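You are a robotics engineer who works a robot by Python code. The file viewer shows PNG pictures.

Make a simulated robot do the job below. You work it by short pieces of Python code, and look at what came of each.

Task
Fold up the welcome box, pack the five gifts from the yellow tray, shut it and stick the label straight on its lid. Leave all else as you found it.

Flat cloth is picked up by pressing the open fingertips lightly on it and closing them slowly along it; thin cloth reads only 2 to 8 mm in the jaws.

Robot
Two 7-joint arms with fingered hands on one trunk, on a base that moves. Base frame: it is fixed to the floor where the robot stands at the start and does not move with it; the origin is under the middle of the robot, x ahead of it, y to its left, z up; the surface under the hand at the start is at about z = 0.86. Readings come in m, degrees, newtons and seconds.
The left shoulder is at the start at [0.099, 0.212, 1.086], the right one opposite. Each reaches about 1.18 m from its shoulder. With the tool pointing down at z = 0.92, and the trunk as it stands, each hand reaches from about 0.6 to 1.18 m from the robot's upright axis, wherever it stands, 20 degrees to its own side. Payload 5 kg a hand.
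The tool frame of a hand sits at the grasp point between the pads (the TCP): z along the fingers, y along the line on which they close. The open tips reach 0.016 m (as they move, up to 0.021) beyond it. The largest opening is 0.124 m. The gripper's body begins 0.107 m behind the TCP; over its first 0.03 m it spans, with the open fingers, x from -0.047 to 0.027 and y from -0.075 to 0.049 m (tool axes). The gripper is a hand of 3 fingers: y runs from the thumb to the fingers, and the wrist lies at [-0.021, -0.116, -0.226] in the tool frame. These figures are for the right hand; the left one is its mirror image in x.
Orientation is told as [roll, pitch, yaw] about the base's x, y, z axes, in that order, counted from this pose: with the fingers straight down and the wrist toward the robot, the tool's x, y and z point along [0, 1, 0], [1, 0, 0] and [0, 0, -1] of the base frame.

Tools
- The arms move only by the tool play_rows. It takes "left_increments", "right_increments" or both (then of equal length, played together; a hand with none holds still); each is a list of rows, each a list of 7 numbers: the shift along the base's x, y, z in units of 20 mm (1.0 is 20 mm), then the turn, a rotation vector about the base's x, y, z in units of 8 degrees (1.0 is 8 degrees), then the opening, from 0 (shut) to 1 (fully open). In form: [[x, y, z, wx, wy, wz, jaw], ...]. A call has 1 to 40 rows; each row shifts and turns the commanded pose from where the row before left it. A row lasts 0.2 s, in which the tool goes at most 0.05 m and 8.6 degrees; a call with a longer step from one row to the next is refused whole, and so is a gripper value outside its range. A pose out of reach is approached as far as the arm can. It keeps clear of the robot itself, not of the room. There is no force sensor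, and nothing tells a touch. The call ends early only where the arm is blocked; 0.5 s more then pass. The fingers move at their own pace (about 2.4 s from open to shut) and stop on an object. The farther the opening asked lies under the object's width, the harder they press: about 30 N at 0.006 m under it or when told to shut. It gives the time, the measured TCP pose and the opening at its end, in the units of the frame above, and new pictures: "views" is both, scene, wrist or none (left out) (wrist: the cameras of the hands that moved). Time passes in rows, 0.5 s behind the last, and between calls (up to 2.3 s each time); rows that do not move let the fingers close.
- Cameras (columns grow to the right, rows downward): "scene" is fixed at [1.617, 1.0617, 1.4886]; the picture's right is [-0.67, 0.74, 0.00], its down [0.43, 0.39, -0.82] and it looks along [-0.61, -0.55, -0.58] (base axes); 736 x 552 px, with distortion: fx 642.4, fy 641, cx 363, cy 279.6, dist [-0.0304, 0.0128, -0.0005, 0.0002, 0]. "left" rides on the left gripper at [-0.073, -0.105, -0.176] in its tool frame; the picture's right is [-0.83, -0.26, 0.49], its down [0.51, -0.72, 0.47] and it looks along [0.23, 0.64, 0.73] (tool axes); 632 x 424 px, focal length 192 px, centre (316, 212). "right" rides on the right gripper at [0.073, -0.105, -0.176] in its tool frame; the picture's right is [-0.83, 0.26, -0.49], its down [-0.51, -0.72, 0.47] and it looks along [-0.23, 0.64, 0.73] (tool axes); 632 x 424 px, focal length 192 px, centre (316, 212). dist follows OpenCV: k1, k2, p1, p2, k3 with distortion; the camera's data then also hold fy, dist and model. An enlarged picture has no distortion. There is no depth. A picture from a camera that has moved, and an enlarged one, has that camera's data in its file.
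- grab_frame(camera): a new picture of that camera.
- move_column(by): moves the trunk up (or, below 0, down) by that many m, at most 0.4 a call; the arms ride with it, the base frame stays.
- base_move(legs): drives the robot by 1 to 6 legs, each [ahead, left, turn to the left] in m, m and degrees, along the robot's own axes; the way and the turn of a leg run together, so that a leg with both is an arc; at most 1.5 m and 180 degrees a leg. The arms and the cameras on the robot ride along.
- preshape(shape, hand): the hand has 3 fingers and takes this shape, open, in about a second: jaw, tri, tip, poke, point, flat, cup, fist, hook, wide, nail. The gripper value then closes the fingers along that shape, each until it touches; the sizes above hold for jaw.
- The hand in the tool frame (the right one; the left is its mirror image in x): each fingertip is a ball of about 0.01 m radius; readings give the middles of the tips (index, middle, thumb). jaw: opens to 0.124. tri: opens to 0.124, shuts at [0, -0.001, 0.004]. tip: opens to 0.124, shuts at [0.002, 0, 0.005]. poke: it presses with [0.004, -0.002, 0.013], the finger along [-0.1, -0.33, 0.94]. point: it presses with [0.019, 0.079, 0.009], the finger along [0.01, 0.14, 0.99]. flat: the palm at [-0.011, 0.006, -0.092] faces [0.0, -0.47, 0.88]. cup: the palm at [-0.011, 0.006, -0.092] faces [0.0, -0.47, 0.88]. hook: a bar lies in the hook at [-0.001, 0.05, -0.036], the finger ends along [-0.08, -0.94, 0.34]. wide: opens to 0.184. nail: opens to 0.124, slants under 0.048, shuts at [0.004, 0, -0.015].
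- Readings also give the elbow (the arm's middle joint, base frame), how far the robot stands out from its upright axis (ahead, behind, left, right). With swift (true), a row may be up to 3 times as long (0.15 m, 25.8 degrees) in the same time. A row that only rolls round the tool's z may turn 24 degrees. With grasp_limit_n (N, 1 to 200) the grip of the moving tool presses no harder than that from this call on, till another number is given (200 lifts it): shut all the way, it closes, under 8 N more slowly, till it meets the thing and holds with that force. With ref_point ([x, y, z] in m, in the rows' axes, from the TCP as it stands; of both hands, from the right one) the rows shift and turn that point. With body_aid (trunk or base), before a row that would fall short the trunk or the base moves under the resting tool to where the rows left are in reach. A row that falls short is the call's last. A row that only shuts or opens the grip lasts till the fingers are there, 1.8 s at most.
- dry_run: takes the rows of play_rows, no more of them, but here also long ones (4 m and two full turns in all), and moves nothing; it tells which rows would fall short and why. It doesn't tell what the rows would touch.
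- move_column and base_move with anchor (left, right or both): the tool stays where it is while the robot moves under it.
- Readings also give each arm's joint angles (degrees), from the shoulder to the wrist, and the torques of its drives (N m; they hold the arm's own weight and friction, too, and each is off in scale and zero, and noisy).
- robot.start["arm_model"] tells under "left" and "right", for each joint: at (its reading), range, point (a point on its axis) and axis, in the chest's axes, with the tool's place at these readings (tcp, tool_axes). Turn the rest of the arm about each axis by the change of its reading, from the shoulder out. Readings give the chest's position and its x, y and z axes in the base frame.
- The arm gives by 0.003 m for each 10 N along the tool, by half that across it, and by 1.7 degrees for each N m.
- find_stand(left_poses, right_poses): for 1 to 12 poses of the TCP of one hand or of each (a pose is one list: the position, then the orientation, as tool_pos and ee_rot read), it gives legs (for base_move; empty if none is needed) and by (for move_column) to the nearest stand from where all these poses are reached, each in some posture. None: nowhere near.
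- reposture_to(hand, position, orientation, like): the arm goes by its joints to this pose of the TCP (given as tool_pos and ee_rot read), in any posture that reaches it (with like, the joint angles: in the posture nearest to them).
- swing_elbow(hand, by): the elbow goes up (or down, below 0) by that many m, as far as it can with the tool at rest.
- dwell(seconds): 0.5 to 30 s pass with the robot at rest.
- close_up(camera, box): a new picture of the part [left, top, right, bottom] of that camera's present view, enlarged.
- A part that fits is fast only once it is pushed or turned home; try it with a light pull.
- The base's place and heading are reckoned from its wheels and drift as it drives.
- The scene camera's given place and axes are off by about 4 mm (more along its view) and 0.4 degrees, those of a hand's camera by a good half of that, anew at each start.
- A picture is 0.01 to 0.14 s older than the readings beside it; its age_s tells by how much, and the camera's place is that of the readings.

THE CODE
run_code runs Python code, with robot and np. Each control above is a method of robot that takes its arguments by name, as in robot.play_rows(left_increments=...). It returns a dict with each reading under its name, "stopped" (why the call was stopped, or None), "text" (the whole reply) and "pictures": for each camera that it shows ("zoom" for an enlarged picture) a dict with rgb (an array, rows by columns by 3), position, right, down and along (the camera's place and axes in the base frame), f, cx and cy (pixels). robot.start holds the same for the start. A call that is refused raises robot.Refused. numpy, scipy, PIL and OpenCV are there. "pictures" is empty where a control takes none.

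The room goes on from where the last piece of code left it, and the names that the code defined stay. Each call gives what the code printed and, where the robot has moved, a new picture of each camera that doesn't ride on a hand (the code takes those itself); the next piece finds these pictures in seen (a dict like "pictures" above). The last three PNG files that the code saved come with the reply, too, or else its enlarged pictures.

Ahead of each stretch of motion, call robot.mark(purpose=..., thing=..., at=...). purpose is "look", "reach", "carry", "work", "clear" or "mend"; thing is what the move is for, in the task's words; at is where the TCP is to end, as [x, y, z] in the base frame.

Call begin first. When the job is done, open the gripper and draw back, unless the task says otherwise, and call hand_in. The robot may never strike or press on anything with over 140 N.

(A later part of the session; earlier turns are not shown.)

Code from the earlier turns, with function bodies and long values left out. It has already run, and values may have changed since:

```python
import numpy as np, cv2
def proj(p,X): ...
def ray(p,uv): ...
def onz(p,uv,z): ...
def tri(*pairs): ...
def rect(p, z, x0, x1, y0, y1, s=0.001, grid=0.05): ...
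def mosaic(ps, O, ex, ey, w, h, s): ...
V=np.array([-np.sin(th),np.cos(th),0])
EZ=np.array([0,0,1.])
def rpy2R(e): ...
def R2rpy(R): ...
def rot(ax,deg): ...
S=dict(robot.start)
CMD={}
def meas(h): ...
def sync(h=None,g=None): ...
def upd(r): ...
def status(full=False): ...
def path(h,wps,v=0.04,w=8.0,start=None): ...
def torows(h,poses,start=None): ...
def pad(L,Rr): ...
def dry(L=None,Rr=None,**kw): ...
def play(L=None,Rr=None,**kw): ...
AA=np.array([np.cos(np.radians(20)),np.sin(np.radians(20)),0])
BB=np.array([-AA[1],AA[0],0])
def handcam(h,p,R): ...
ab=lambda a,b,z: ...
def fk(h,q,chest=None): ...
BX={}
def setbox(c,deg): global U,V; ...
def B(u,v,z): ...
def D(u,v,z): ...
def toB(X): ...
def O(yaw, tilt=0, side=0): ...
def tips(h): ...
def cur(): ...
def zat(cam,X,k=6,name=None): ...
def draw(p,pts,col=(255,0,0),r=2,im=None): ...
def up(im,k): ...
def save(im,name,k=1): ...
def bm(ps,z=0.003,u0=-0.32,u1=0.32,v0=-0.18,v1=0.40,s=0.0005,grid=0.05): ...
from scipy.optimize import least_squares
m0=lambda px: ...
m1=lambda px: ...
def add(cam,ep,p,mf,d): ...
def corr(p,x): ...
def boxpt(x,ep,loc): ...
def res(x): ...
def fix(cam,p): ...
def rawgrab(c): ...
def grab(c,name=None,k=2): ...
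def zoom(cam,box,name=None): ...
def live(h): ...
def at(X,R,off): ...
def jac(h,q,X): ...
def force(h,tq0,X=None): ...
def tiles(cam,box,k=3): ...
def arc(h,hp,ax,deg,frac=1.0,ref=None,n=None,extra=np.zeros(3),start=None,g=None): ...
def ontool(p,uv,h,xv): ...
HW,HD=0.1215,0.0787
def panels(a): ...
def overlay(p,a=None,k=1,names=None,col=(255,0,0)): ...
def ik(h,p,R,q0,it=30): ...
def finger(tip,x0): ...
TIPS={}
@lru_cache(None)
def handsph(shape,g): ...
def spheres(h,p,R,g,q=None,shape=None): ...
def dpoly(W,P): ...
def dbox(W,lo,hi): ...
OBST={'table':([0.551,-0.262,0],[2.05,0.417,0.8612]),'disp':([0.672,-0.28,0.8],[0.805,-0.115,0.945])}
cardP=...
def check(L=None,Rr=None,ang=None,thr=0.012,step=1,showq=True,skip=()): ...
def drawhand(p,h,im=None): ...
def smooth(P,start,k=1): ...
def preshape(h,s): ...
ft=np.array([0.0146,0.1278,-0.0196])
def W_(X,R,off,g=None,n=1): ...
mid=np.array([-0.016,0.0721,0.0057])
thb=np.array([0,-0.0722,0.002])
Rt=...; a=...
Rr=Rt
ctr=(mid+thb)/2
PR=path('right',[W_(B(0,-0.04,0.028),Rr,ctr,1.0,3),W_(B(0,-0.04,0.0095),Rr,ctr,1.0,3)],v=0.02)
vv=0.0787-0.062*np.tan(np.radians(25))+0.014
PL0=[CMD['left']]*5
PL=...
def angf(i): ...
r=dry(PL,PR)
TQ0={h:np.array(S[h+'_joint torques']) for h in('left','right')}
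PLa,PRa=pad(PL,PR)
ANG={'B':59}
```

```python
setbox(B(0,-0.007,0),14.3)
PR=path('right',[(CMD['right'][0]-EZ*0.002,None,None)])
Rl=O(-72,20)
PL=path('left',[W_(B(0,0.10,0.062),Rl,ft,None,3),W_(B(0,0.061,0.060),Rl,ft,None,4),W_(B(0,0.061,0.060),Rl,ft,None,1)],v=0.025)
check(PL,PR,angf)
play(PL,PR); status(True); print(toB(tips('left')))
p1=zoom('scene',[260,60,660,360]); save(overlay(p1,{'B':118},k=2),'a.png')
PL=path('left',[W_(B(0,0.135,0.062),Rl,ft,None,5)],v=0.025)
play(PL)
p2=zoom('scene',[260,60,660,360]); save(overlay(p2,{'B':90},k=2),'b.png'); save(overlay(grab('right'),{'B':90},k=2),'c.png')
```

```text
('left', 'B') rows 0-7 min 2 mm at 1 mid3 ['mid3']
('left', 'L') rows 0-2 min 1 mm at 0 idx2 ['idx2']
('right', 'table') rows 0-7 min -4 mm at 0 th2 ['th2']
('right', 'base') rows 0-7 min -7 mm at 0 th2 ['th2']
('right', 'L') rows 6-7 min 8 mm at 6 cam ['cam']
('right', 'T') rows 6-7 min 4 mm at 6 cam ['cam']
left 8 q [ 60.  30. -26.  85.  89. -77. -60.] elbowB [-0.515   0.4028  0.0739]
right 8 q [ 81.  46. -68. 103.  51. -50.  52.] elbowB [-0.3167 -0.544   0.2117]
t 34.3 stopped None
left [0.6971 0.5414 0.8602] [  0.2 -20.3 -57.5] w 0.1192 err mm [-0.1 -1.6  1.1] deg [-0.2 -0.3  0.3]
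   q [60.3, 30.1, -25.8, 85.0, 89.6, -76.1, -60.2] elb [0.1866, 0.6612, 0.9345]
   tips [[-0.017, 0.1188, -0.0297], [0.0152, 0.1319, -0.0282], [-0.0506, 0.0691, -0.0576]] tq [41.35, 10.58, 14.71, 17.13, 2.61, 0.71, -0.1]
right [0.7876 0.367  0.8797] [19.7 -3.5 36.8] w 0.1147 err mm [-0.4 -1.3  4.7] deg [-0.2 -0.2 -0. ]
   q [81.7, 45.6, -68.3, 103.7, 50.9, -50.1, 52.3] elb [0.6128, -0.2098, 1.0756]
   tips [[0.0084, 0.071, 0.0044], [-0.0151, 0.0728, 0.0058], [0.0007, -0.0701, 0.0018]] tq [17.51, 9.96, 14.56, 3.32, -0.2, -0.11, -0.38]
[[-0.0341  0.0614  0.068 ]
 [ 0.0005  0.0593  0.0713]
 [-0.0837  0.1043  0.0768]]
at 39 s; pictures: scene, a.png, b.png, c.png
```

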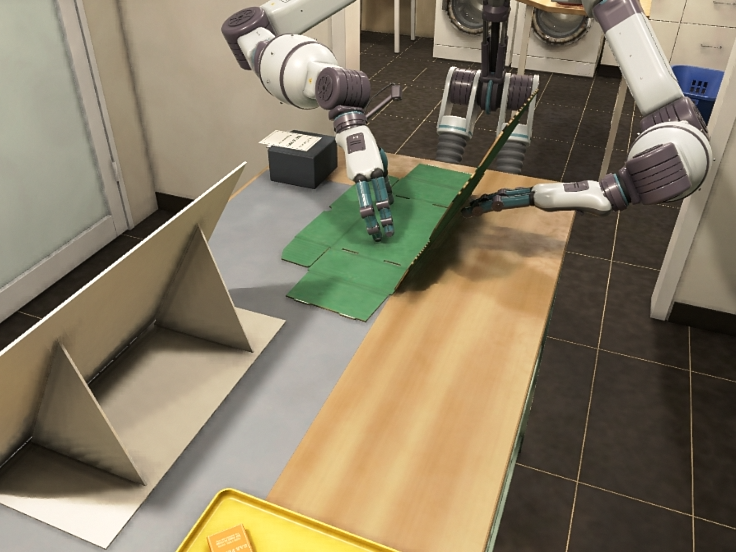

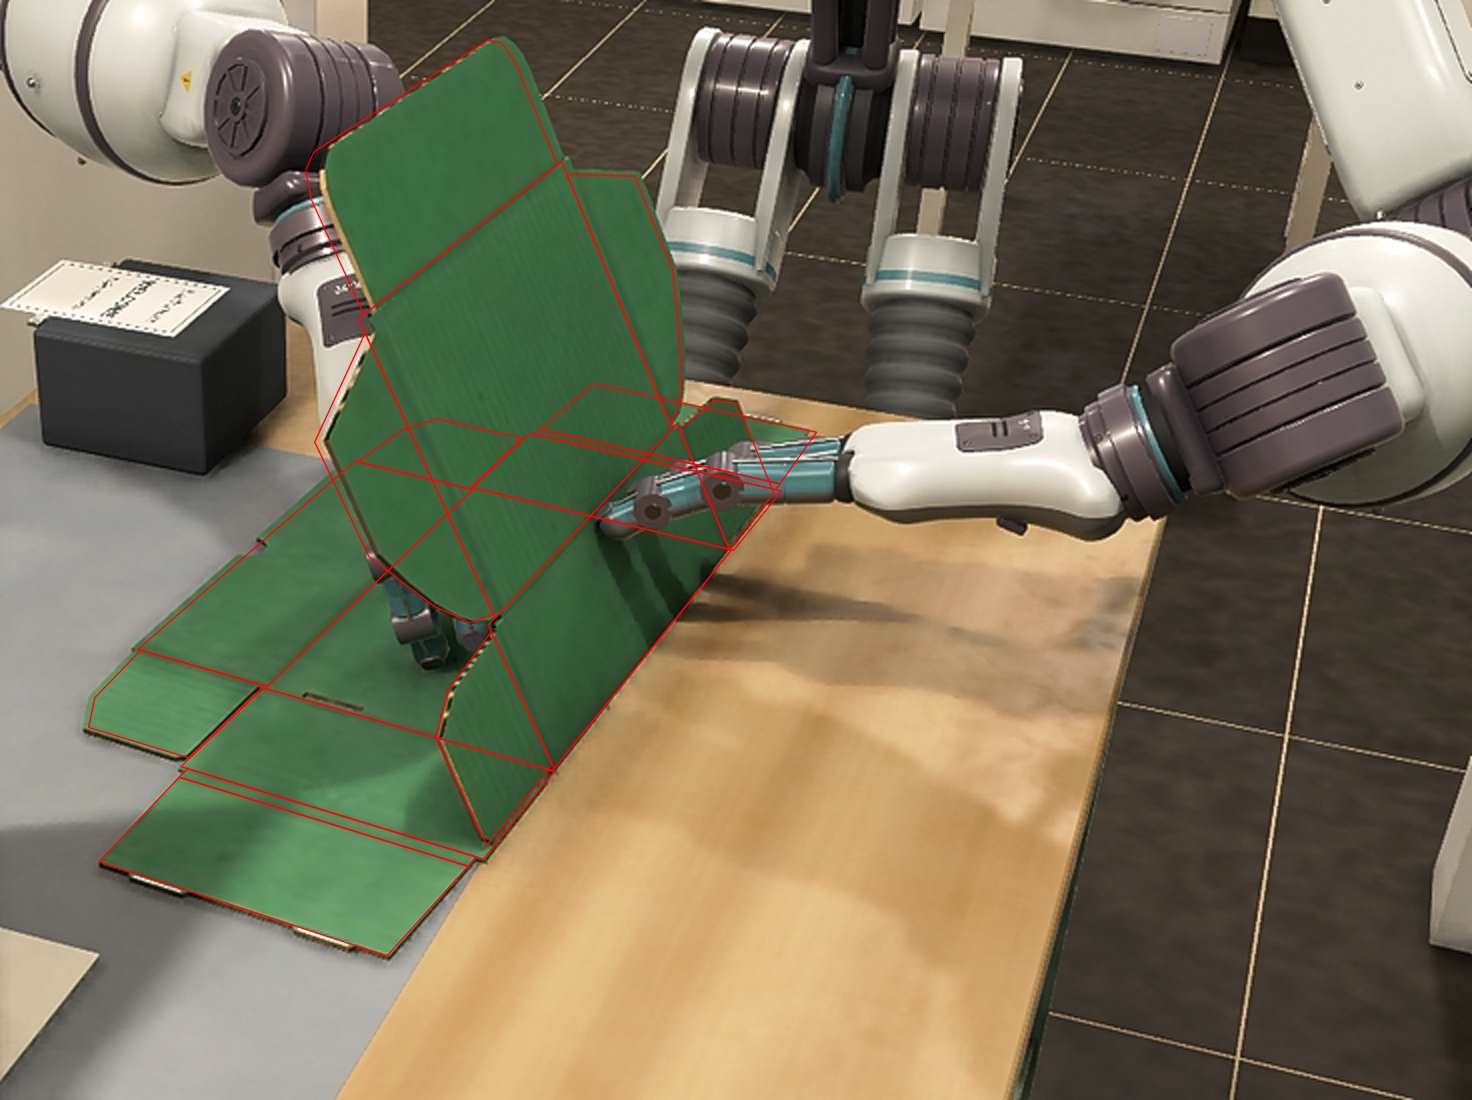

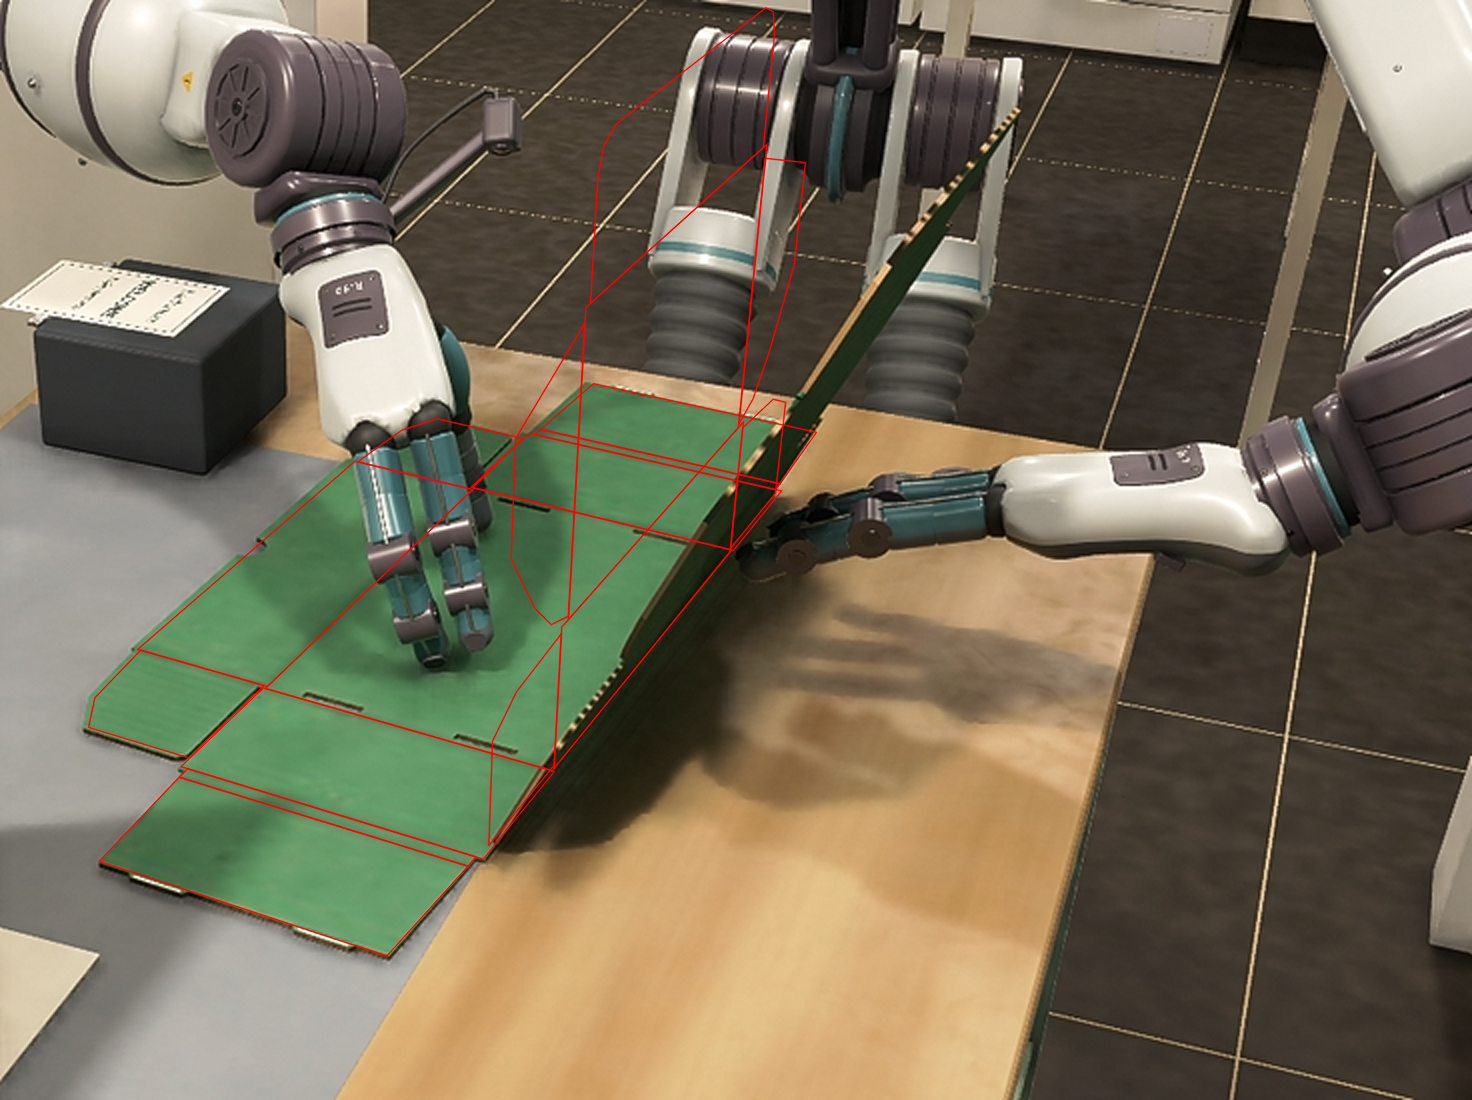

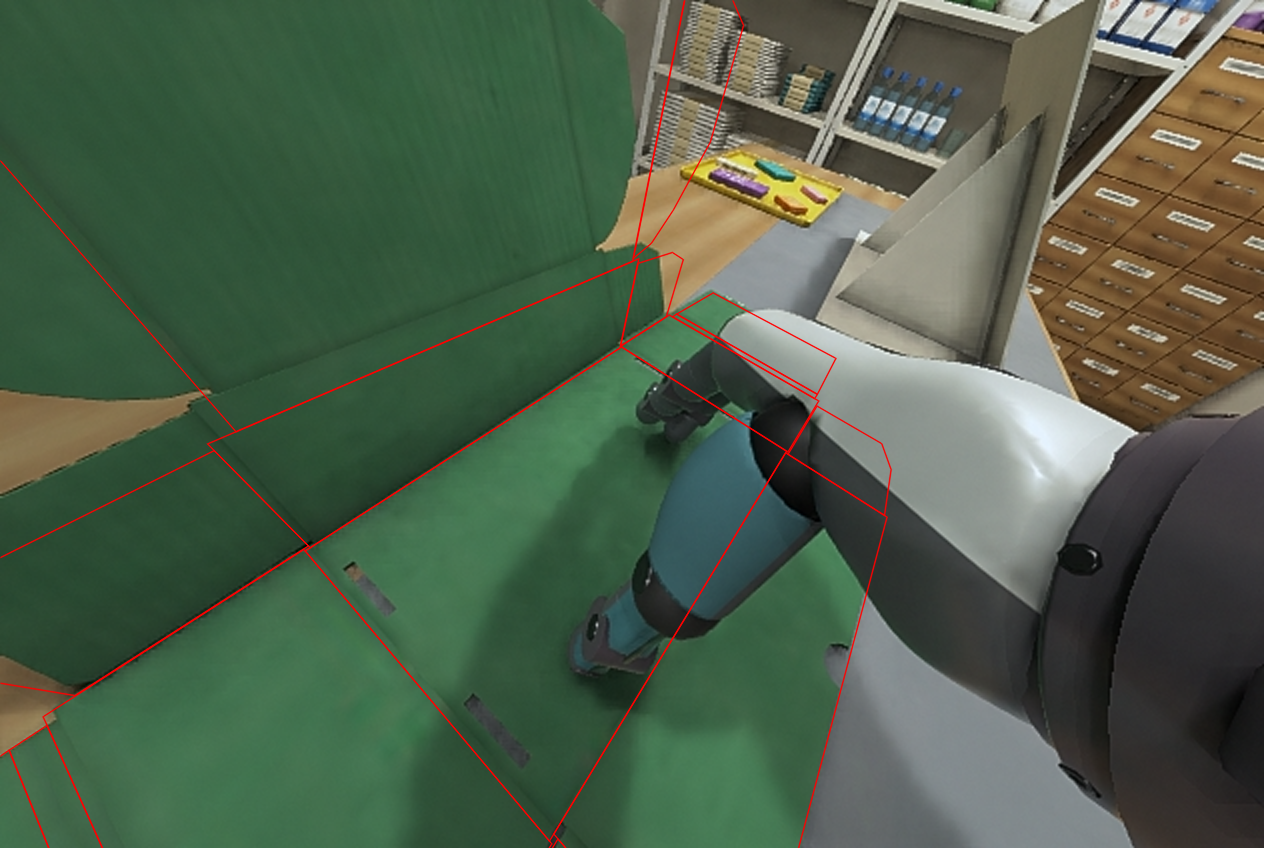

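```python
def fit(picks,free,pose=True,apply=True,verbose=True):
    """picks: (cam,panel or box point,vertex,uv)"""
    c0,th0=BX['c'].copy(),BX['th']
    def f(x):
        a=dict(ANG); a.update({k:x[3+i] for i,k in enumerate(free)}); pn=panels(a); r=[]
        Rz=rot(EZ,th0+(x[2] if pose else 0)); c=c0+(np.r_[x[:2],0]*0.001 if pose else 0)
        for p,n,i,uv in picks:
            X=c+Rz@(pn[n][i] if isinstance(n,str) else np.array(n)); r+=list((proj(p,X)-uv)/p['f']*((X-p['position'])@p['along'])*1000)
        return np.r_[r,x[:3]*0.002]
    s=least_squares(f,np.r_[0,0,0,[ANG.get(k,0) for k in free]])
    if verbose: print('dxy,dth',s.x[:3].round(1),{k:round(float(s.x[3+i]),1) for i,k in enumerate(free)},'res mm',s.fun[:-3].round(1))
    if apply:
        if pose: setbox(c0+np.r_[s.x[:2],0]*0.001,th0+s.x[2])
        ANG.update({k:float(s.x[3+i]) for i,k in enumerate(free)})
pr=grab('right'); h2=lambda x,y:np.array([x/2-.25,y/2-.25])
ANG={'B':66}
fit([(pr,'B',3,h2(188,402)),(pr,'B',2,h2(603,247)),(p2,'If',1,h2(100,862)),(p2,'If',2,h2(390,953)),(p2,'In',1,h2(586,383)),(p2,'In',2,h2(809,425)),(p2,'F',2,h2(132,652)),(pr,'dn',0,h2(210,392))],['B'])
def pressR(h,yaw,lean):
    s=1 if h=='right' else -1
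    m=np.array([-0.016*s,0.0721,0.0057]); ix=np.array([0.009*s,0.0707,0.0037]); tb=np.array([0,-0.0722,0.002])
    R=O(yaw,0,lean); f=m if (R@m)[2]<(R@ix)[2] else ix
    ax=D(np.cos(np.radians(yaw+90)),np.sin(np.radians(yaw+90)),0)
    a=min(np.arange(-10,10,0.1),key=lambda a:abs((rot(ax,a)@R@(f-tb))[2]))
    return rot(ax,a)@R,(f+tb)/2
Rr,ctr=pressR('right',8,24)
PR=path('right',[(CMD['right'][0]+EZ*0.02-V*0.02,None,None,2),W_(B(0.01,-0.125,0.028),Rr,ctr,1.0,3),W_(B(0.01,-0.125,0.0085),Rr,ctr,1.0,3)],v=0.03)
check(None,PR,{'B':66}); check(None,PR[-1:],{'B':142})
def wallpt(deg,r,off=0.013):
    t=np.radians(deg); return HD+r*np.cos(t)+off*np.sin(t),0.003+r*np.sin(t)-off*np.cos(t)
PL=[CMD['left']]*6+path('left',[W_(B(0,*wallpt(a,0.056)),O(-74,T),ft) for a,T in((70,17),(85,14),(100,11),(112,8),(122,6),(130,5),(136,5),(140,5),(140,5))],v=0.025)
check(PL,PR,angf); dry(PL,PR)
```

```text
dxy,dth [ 1.8 -1.   0.6] {'B': 65.0} res mm [-1.1  1.2  0.4  1.8 -0.6  1.1 -0.6  1.9 -0.6  0.1 -0.2  3.5  0.8 -0.2 -1.1 -0.4]
('right', 'table') rows 0-7 min -3 mm at 7 th2 ['th2']
('right', 'base') rows 0-0 min 3 mm at 0 th2 ['th2']
('right', 'F') rows 0-7 min -6 mm at 7 th2 ['th2']
right 8 q [ 78.  55. -67. 107.  45. -47.  66.] elbowB [-0.3699 -0.6006  0.2291]
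('right', 'table') rows 0-0 min -3 mm at 0 th2 ['th2']
('right', 'F') rows 0-0 min -6 mm at 0 th2 ['th2']
('right', 'T') rows 0-0 min 3 mm at 0 cam ['cam']
right 1 q [ 78.  55. -66. 107.  45. -47.  66.] elbowB [-0.37   -0.6005  0.2287]
('left', 'B') rows 0-14 min 2 mm at 6 mid3 ['mid3']
('left', 'L') rows 0-7 min -3 mm at 0 idx2 ['idx2']
('right', 'table') rows 0-14 min -3 mm at 7 th2 ['th2']
('right', 'base') rows 0-0 min 3 mm at 0 th2 ['th2']
('right', 'F') rows 0-14 min -6 mm at 7 th2 ['th2']
('right', 'T') rows 12-14 min -11 mm at 12 cam ['cam']
left 15 q [ 67.  29. -31.  87.  78. -85. -51.] elbowB [-0.4741  0.4048  0.1008]
right 15 q [ 78.  55. -67. 107.  45. -47.  66.] elbowB [-0.3699 -0.6006  0.2291]
every row is in reach
left fingertips at the last pose, as now bent (base frame): [[0.743, 0.429, 0.92], [0.777, 0.435, 0.916], [0.687, 0.457, 0.944]]
right fingertips at the last pose, as now bent (base frame): [[0.888, 0.319, 0.881], [0.897, 0.298, 0.87], [0.762, 0.255, 0.87]]
at 43 s; pictures: scene
```

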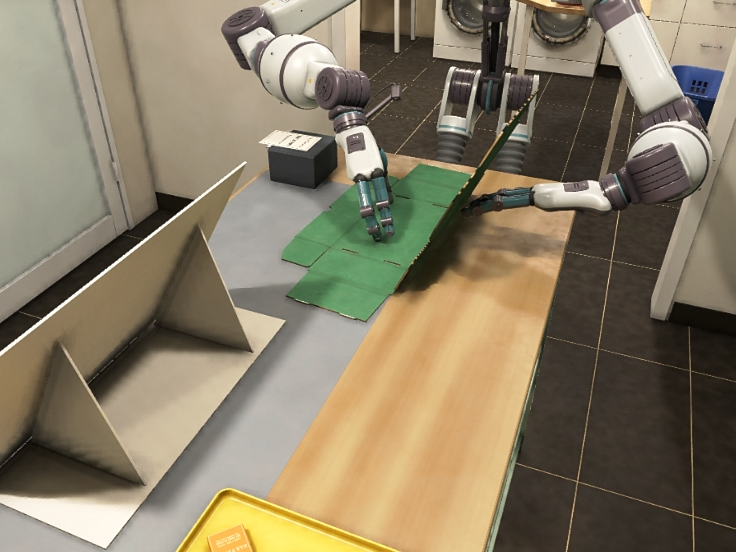

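```python
PR=path('right',[(CMD['right'][0]+EZ*0.02-V*0.02,None,None,2),W_(B(-0.02,-0.125,0.028),Rr,ctr,1.0,3),W_(B(-0.02,-0.125,0.008),Rr,ctr,1.0,3)],v=0.03)
PL=[CMD['left']]*7+PL[6:]+[PL[-1]]*2
check(PL,PR,angf)
robot.mark(purpose='work',thing='the back wall of the box (crease it past upright)',at=list(PL[-1][0]))
play(PL,PR); status(True); print(toB(tips('left')),toB(tips('right')))
p1=zoom('scene',[230,60,630,360]); save(overlay(p1,{'B':140},k=2),'a.png'); save(overlay(grab('left'),{'B':140},k=2),'b.png')
```

```text
('left', 'B') rows 0-17 min 2 mm at 7 mid3 ['mid3']
('left', 'L') rows 0-8 min -3 mm at 0 idx2 ['idx2']
('right', 'table') rows 0-17 min -3 mm at 7 th2 ['th2']
('right', 'base') rows 0-0 min 3 mm at 0 th2 ['th2']
('right', 'F') rows 0-17 min -6 mm at 7 th2 ['th2']
left 18 q [ 67.  29. -31.  87.  78. -85. -51.] elbowB [-0.4741  0.4048  0.1008]
right 18 q [ 77.  57. -67. 111.  43. -47.  70.] elbowB [-0.3824 -0.6129  0.2313]
t 47.0 stopped None
left [0.6975 0.538  0.8795] [ -0.2  -5.5 -58.9] w 0.1192 err mm [-1.2  0.2  0. ] deg [-0.5 -0.1  0.2]
   q [67.7, 30.7, -33.9, 87.4, 80.4, -82.3, -50.6] elb [0.2186, 0.674, 0.9715]
   tips [[-0.0164, 0.1194, -0.0296], [0.0143, 0.1337, -0.031], [-0.0506, 0.0691, -0.0576]] tq [41.72, 8.04, 15.4, 15.8, 2.08, 0.55, -0.15]
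right [0.7958 0.2753 0.8809] [23.9 -3.8 22.9] w 0.1142 err mm [-1.4  1.3  4.9] deg [-0.1  0.1  0. ]
   q [75.0, 56.1, -64.2, 111.7, 42.8, -48.8, 68.5] elb [0.5735, -0.2942, 1.0859]
   tips [[0.0084, 0.071, 0.0044], [-0.0162, 0.0731, 0.0043], [0.0002, -0.0726, 0.0013]] tq [14.49, 19.05, 13.59, 0.74, -0.61, -0.85, -0.45]
[[-0.033   0.0455  0.0593]
 [ 0.0004  0.0405  0.0619]
 [-0.0805  0.0866  0.0824]] [[ 0.0466 -0.0985  0.0238]
 [ 0.0525 -0.1204  0.0141]
 [-0.094  -0.1271  0.0138]]
at 49 s; pictures: scene, a.png, b.png
```

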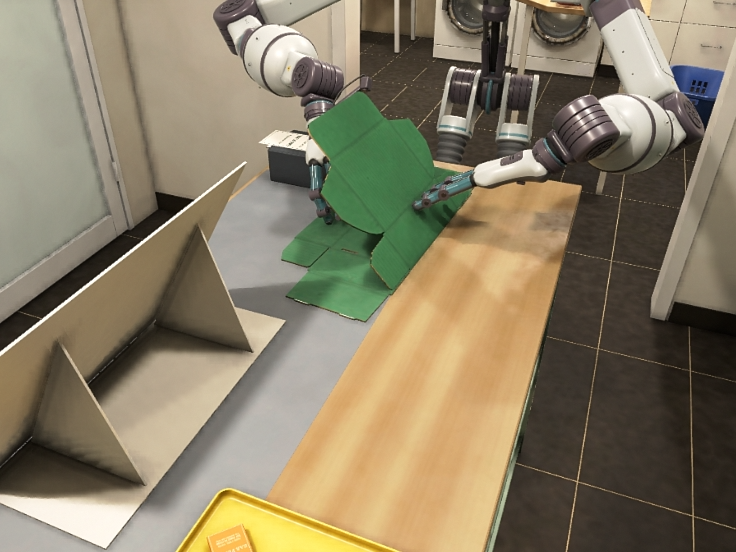

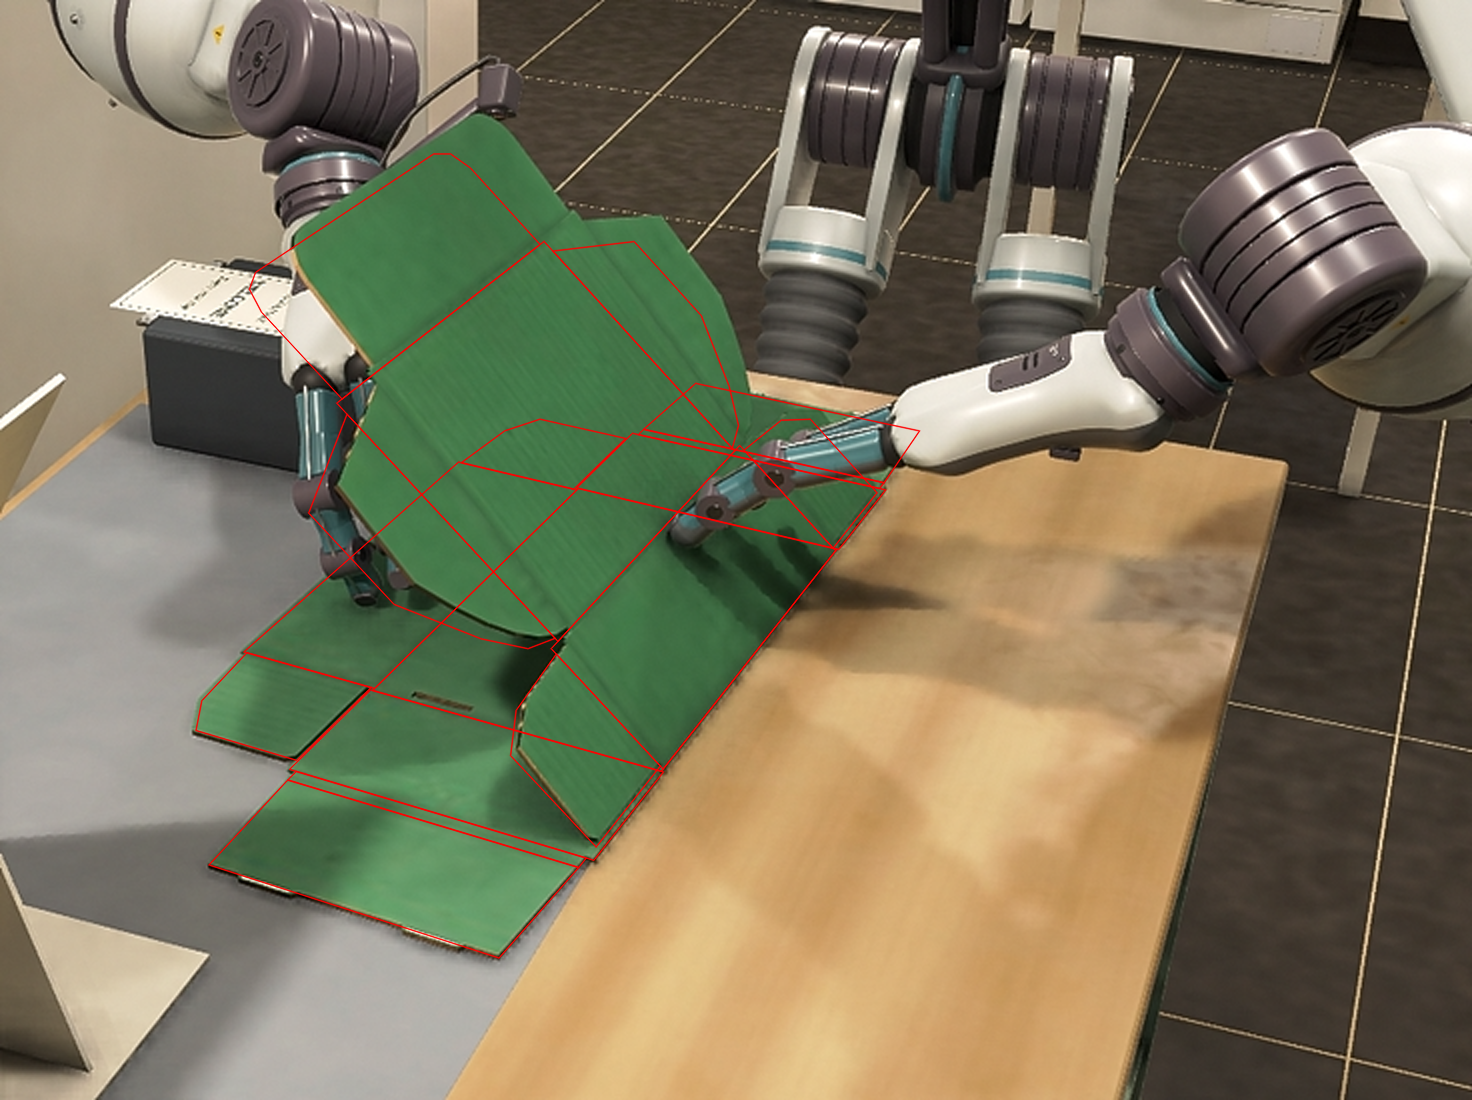

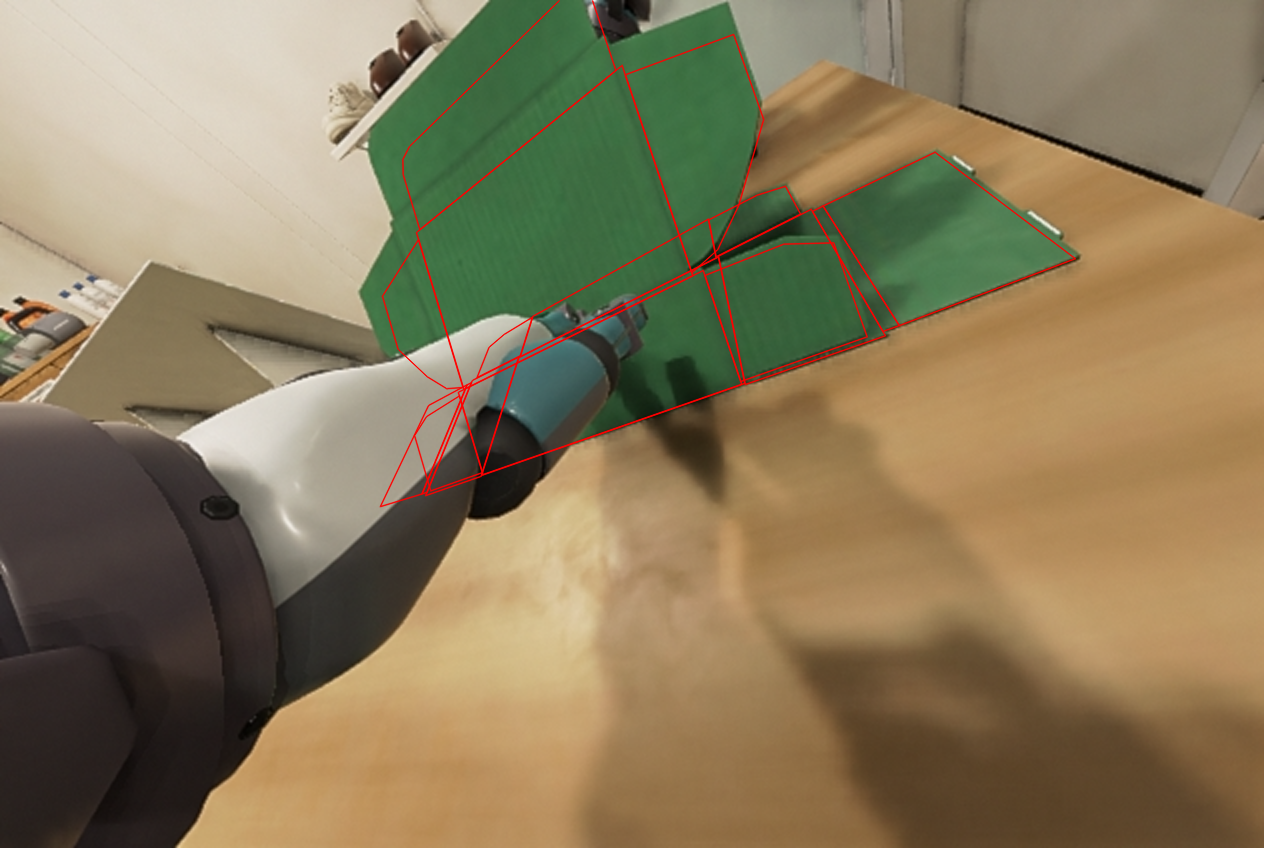

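```python
pl=grab('left'); ANG={'B':134}
fit([(p1,'L',2,h2(372,366)),(p1,'L',3,h2(570,211)),(p1,'dn',4,h2(661,216)),(p1,'eBf',2,h2(519,742)),(pl,'dn',4,h2(727,3)),(pl,'df',4,h2(360,292))],['B'],pose=False)
PL=path('left',[(CMD['left'][0]-EZ*0.0085-V*0.004,None,None,3),(None,None,None,2)])
play(PL); print(toB(tips('left')))
p1=zoom('scene',[230,60,630,360]); save(overlay(p1,{'B':143},k=2),'a.png')
PL=path('left',[W_(B(0,0.085,0.058),O(-74,8),ft,None,3),W_(B(0,0.135,0.065),O(-74,10),ft,None,3)],v=0.025)
robot.mark(purpose='clear',thing='the back wall of the box',at=list(PL[-1][0]))
play(PL)
p2=zoom('scene',[260,30,660,330]); save(overlay(p2,{'B':90},k=2),'b.png')
```

```text
dxy,dth [0. 0. 0.] {'B': 133.5} res mm [-1.6  3.   2.4  0.8 -0.3  0.8  0.1  3.   0.1 -2.2 -0.6 -0. ]
[[-0.0334  0.0419  0.0573]
 [ 0.0003  0.0377  0.0533]
 [-0.0808  0.0838  0.0792]]
at 54 s; pictures: scene, a.png, b.png
```

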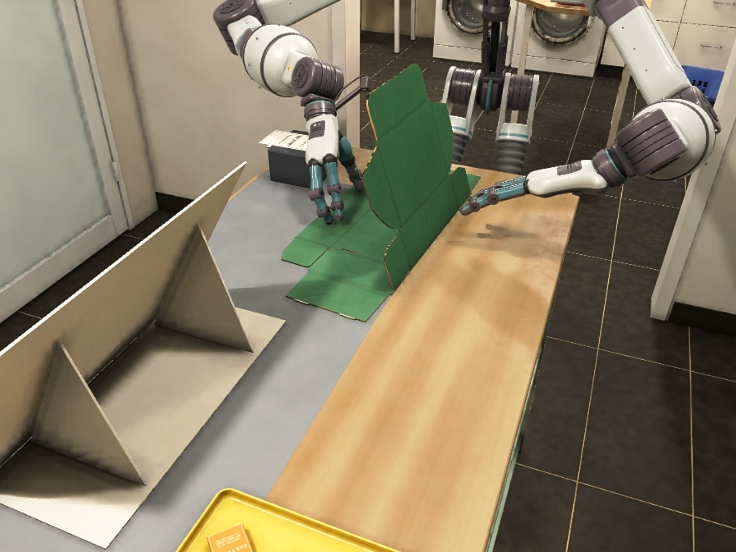

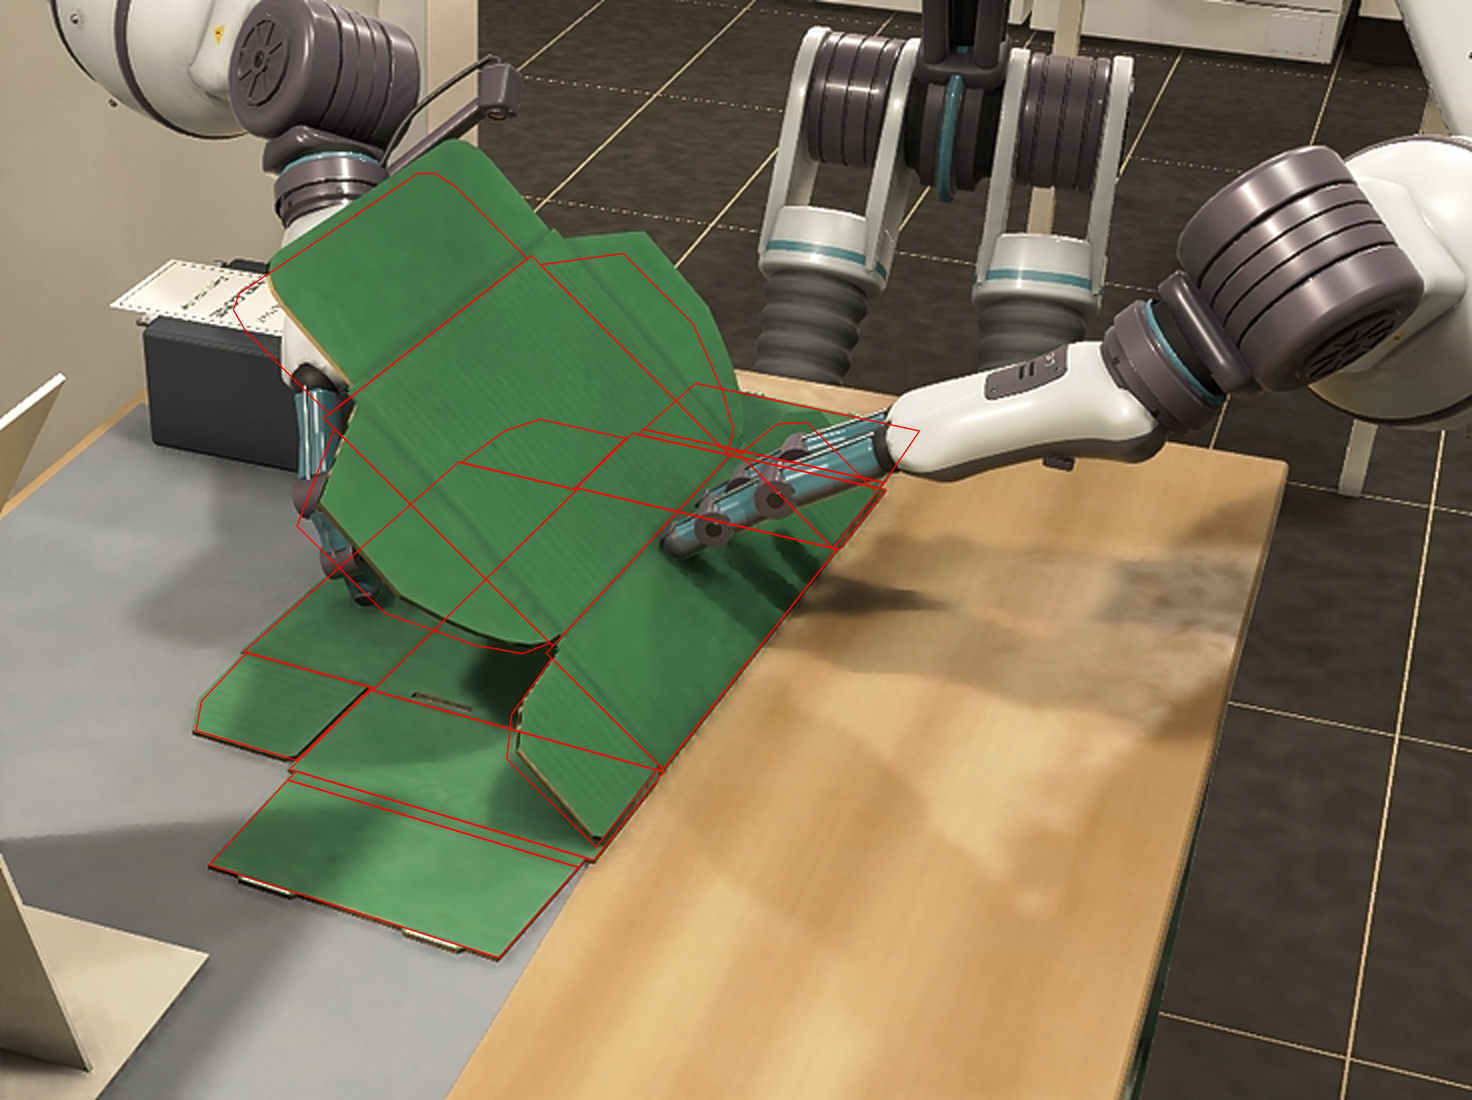

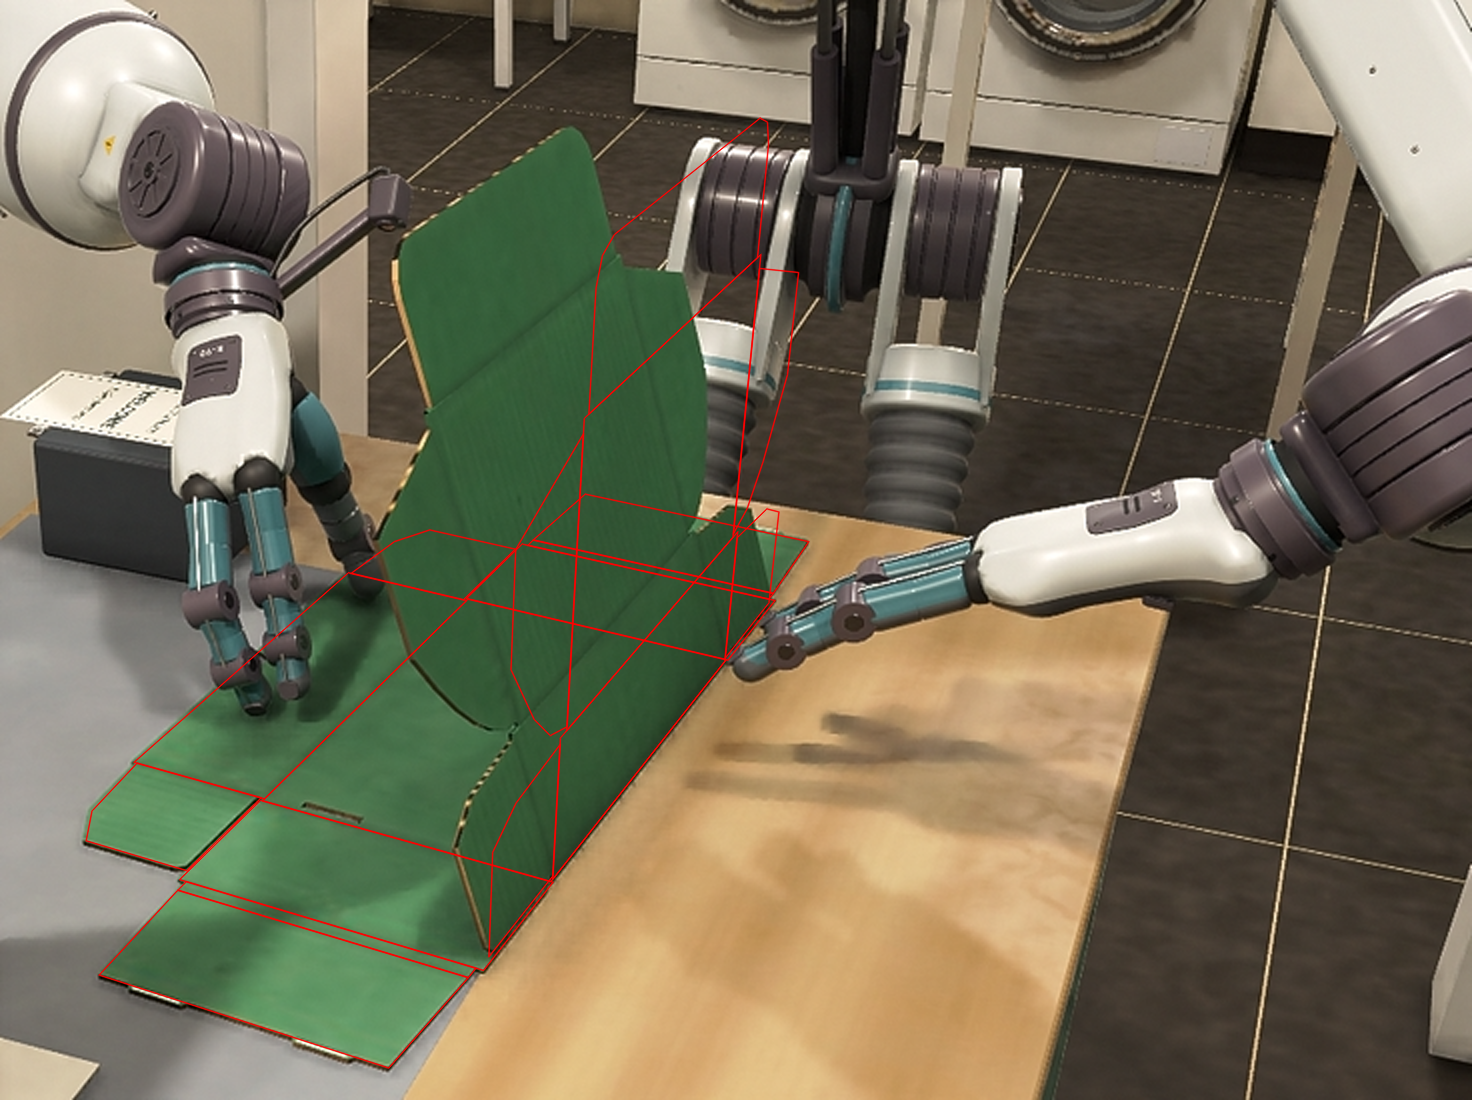

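```python
ANG={'B':138}
fit([(p1,'L',2,h2(350,388)),(p1,'L',3,h2(556,230)),(p1,'dn',4,h2(642,232))],['B'],pose=False)
fit([(p2,'L',2,h2(427,412)),(p2,'L',3,h2(618,256)),(p2,'dn',4,h2(682,273)),(p2,'eBf',2,h2(458,846))],['B'],pose=False)
print('centre a,b',BX['c']@AA,BX['c']@BB,BX['th'])
def ride(h,cs,ths):
    """hand poses that carry the box through centres cs and headings ths"""
    p,R,g=CMD[h]; out=[]
    for c,t in zip(cs,ths):
        M=rot(EZ,t-BX['th']); out.append([c+M@(p-BX['c']),M@R,g])
    return out
n=18; s=np.linspace(0,1,n+1)[1:]; ss=lambda x:np.clip(x,0,1)**2*(3-2*np.clip(x,0,1))
cT=ab(0.885,0.21,BX['c'][2]); cs=[BX['c']+(cT-BX['c'])*ss(x*1.6) for x in s]; ths=[BX['th']-81*(0.5*ss((x-0.1)/0.9)+0.5*np.clip((x-0.1)/0.9,0,1)) for x in s]
PR=ride('right',cs,ths)
RL=rpy2R([0,0,-45]); pk=np.array([0.56,0.86,1.0])
PL=smooth(path('left',[(CMD['left'][0]+V*0.16+EZ*0.07,None,None,4),(pk,RL,None,6)],v=0.045),CMD['left'])
PRw=[CMD['right']]*2+PR
check(PL,PRw,skip=list(panels({}))); dry(PL,PRw)
c0,t0_=BX['c'].copy(),BX['th']; md=[]
for c,t_ in zip(cs,ths):
    W=np.vstack([c+P@rot(EZ,t_).T for P in panels(ANG).values()]); md.append((dbox(W,*OBST['disp']).min(),dpoly(W,cardP[1]).min()))
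print(np.array(md).min(0))
print(S['stands out'])
```

```text
dxy,dth [0. 0. 0.] {'B': 137.4} res mm [-0.7  1.  -0.3 -0.5  1.1 -0.4]
dxy,dth [0. 0. 0.] {'B': 108.6} res mm [-0.3  0.3  0.8 -0.9 -0.3 -0.7 -2.   0.4]
centre a,b 0.8746198955641638 0.10179826622065635 14.888398058059645
('right', 'table') rows 0-19 min -3 mm at 0 th2 ['th2']
('right', 'IK') rows 14-19 min -46 mm at 15  ['']
left 20 q [ 73.  50. -21.  76.  88. -95. -58.] elbowB [-0.5488  0.54    0.2142]
right 20 q [ 103.    8. -101.   98.   50. -115.  172.] elbowB [-0.2122 -0.2287  0.2953]
every row is in reach
left fingertips at the last pose, as now bent (base frame): [[0.633, 0.764, 1.031], [0.663, 0.778, 1.025], [0.573, 0.775, 1.058]]
right fingertips at the last pose, as now bent (base frame): [[0.689, 0.416, 0.88], [0.67, 0.403, 0.869], [0.606, 0.531, 0.87]]
[0.0465 0.0505]
[0.829, 0.26, 0.563, 0.681]
at 57 s; pictures: scene
```

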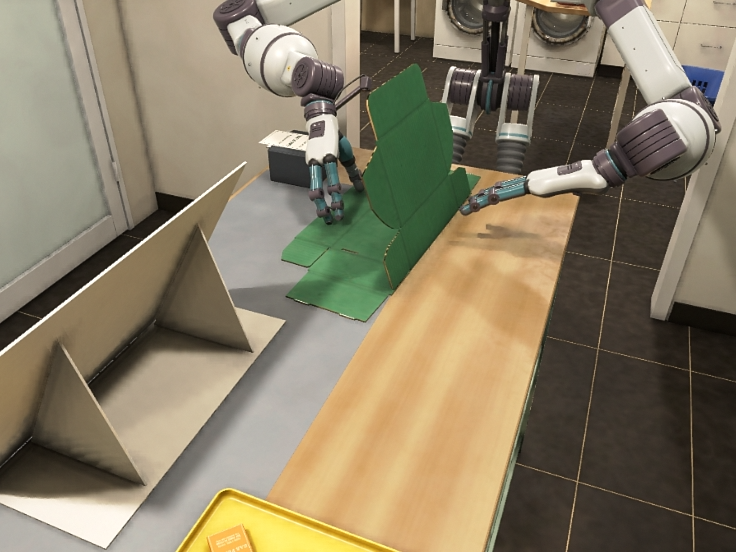

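```python
n=13; s=np.linspace(0,1,n+1)[1:]
cs=[BX['c']+(cT-BX['c'])*ss(x*1.25) for x in s]; ths=[BX['th']-55*(0.5*ss((x-0.1)/0.9)+0.5*np.clip((x-0.1)/0.9,0,1)) for x in s]
PR=[CMD['right']]*2+ride('right',cs,ths)
md=[]
for c,t_ in zip(cs,ths):
    W=np.vstack([c+P@rot(EZ,t_).T for P in panels(ANG).values()]); md.append((dbox(W,*OBST['disp']).min(),dpoly(W,cardP[1]).min()))
print(np.array(md).min(0))
check(PL,PR,skip=list(panels({}))); r=dry(PL,PR)
if 'every row is in reach' in r['text']:
    robot.mark(purpose='carry',thing='the box blank (turn its front to the aisle)',at=list(PR[-1][0]))
    play(PL,PR); setbox(cs[-1],ths[-1]); status(True); print(S['stands out'])
    p2=zoom('scene',[260,30,700,360]); save(overlay(p2,k=2),'a.png'); grab('left','b.png')
```

```text
[0.0754 0.0504]
('right', 'table') rows 0-14 min -3 mm at 0 th2 ['th2']
left 15 q [ 73.  50. -21.  76.  88. -95. -58.] elbowB [-0.5488  0.54    0.2142]
right 15 q [  74.   21.  -71.  113.    6. -115.  127.] elbowB [-0.3066 -0.3557  0.1082]
every row is in reach
left fingertips at the last pose, as now bent (base frame): [[0.633, 0.764, 1.031], [0.663, 0.778, 1.025], [0.573, 0.775, 1.058]]
right fingertips at the last pose, as now bent (base frame): [[0.732, 0.393, 0.88], [0.722, 0.373, 0.869], [0.608, 0.46, 0.87]]
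t 62.1 stopped None
left [0.5573 0.8611 1.0003] [  0.   -0.1 -44.9] w 0.1192 err mm [-2.7  1.1  0.3] deg [-0.1 -0.1  0.1]
   q [73.0, 51.3, -22.3, 76.3, 89.3, -94.1, -58.2] elb [0.1115, 0.7803, 1.0801]
   tips [[-0.0164, 0.1194, -0.0296], [0.0153, 0.1304, -0.0238], [-0.0506, 0.0691, -0.0576]] tq [39.54, 23.04, 18.24, 12.55, 1.76, 0.45, -0.08]
right [0.6667 0.4237 0.8799] [ 24.2  -3.7 -31.5] w 0.1118 err mm [0.  1.3 3.9] deg [0.3 0.1 0.6]
   q [78.4, 22.3, -75.5, 114.0, 10.8, -114.6, 131.1] elb [0.6035, -0.0274, 0.9976]
   tips [[0.0084, 0.071, 0.0044], [-0.0151, 0.071, 0.0047], [0.0004, -0.0665, 0.0016]] tq [15.95, 0.16, 9.84, 4.16, 0.8, -0.85, -0.56]
[0.832, 0.26, 0.698, 0.439]
at 64 s; pictures: scene, a.png, b.png
```

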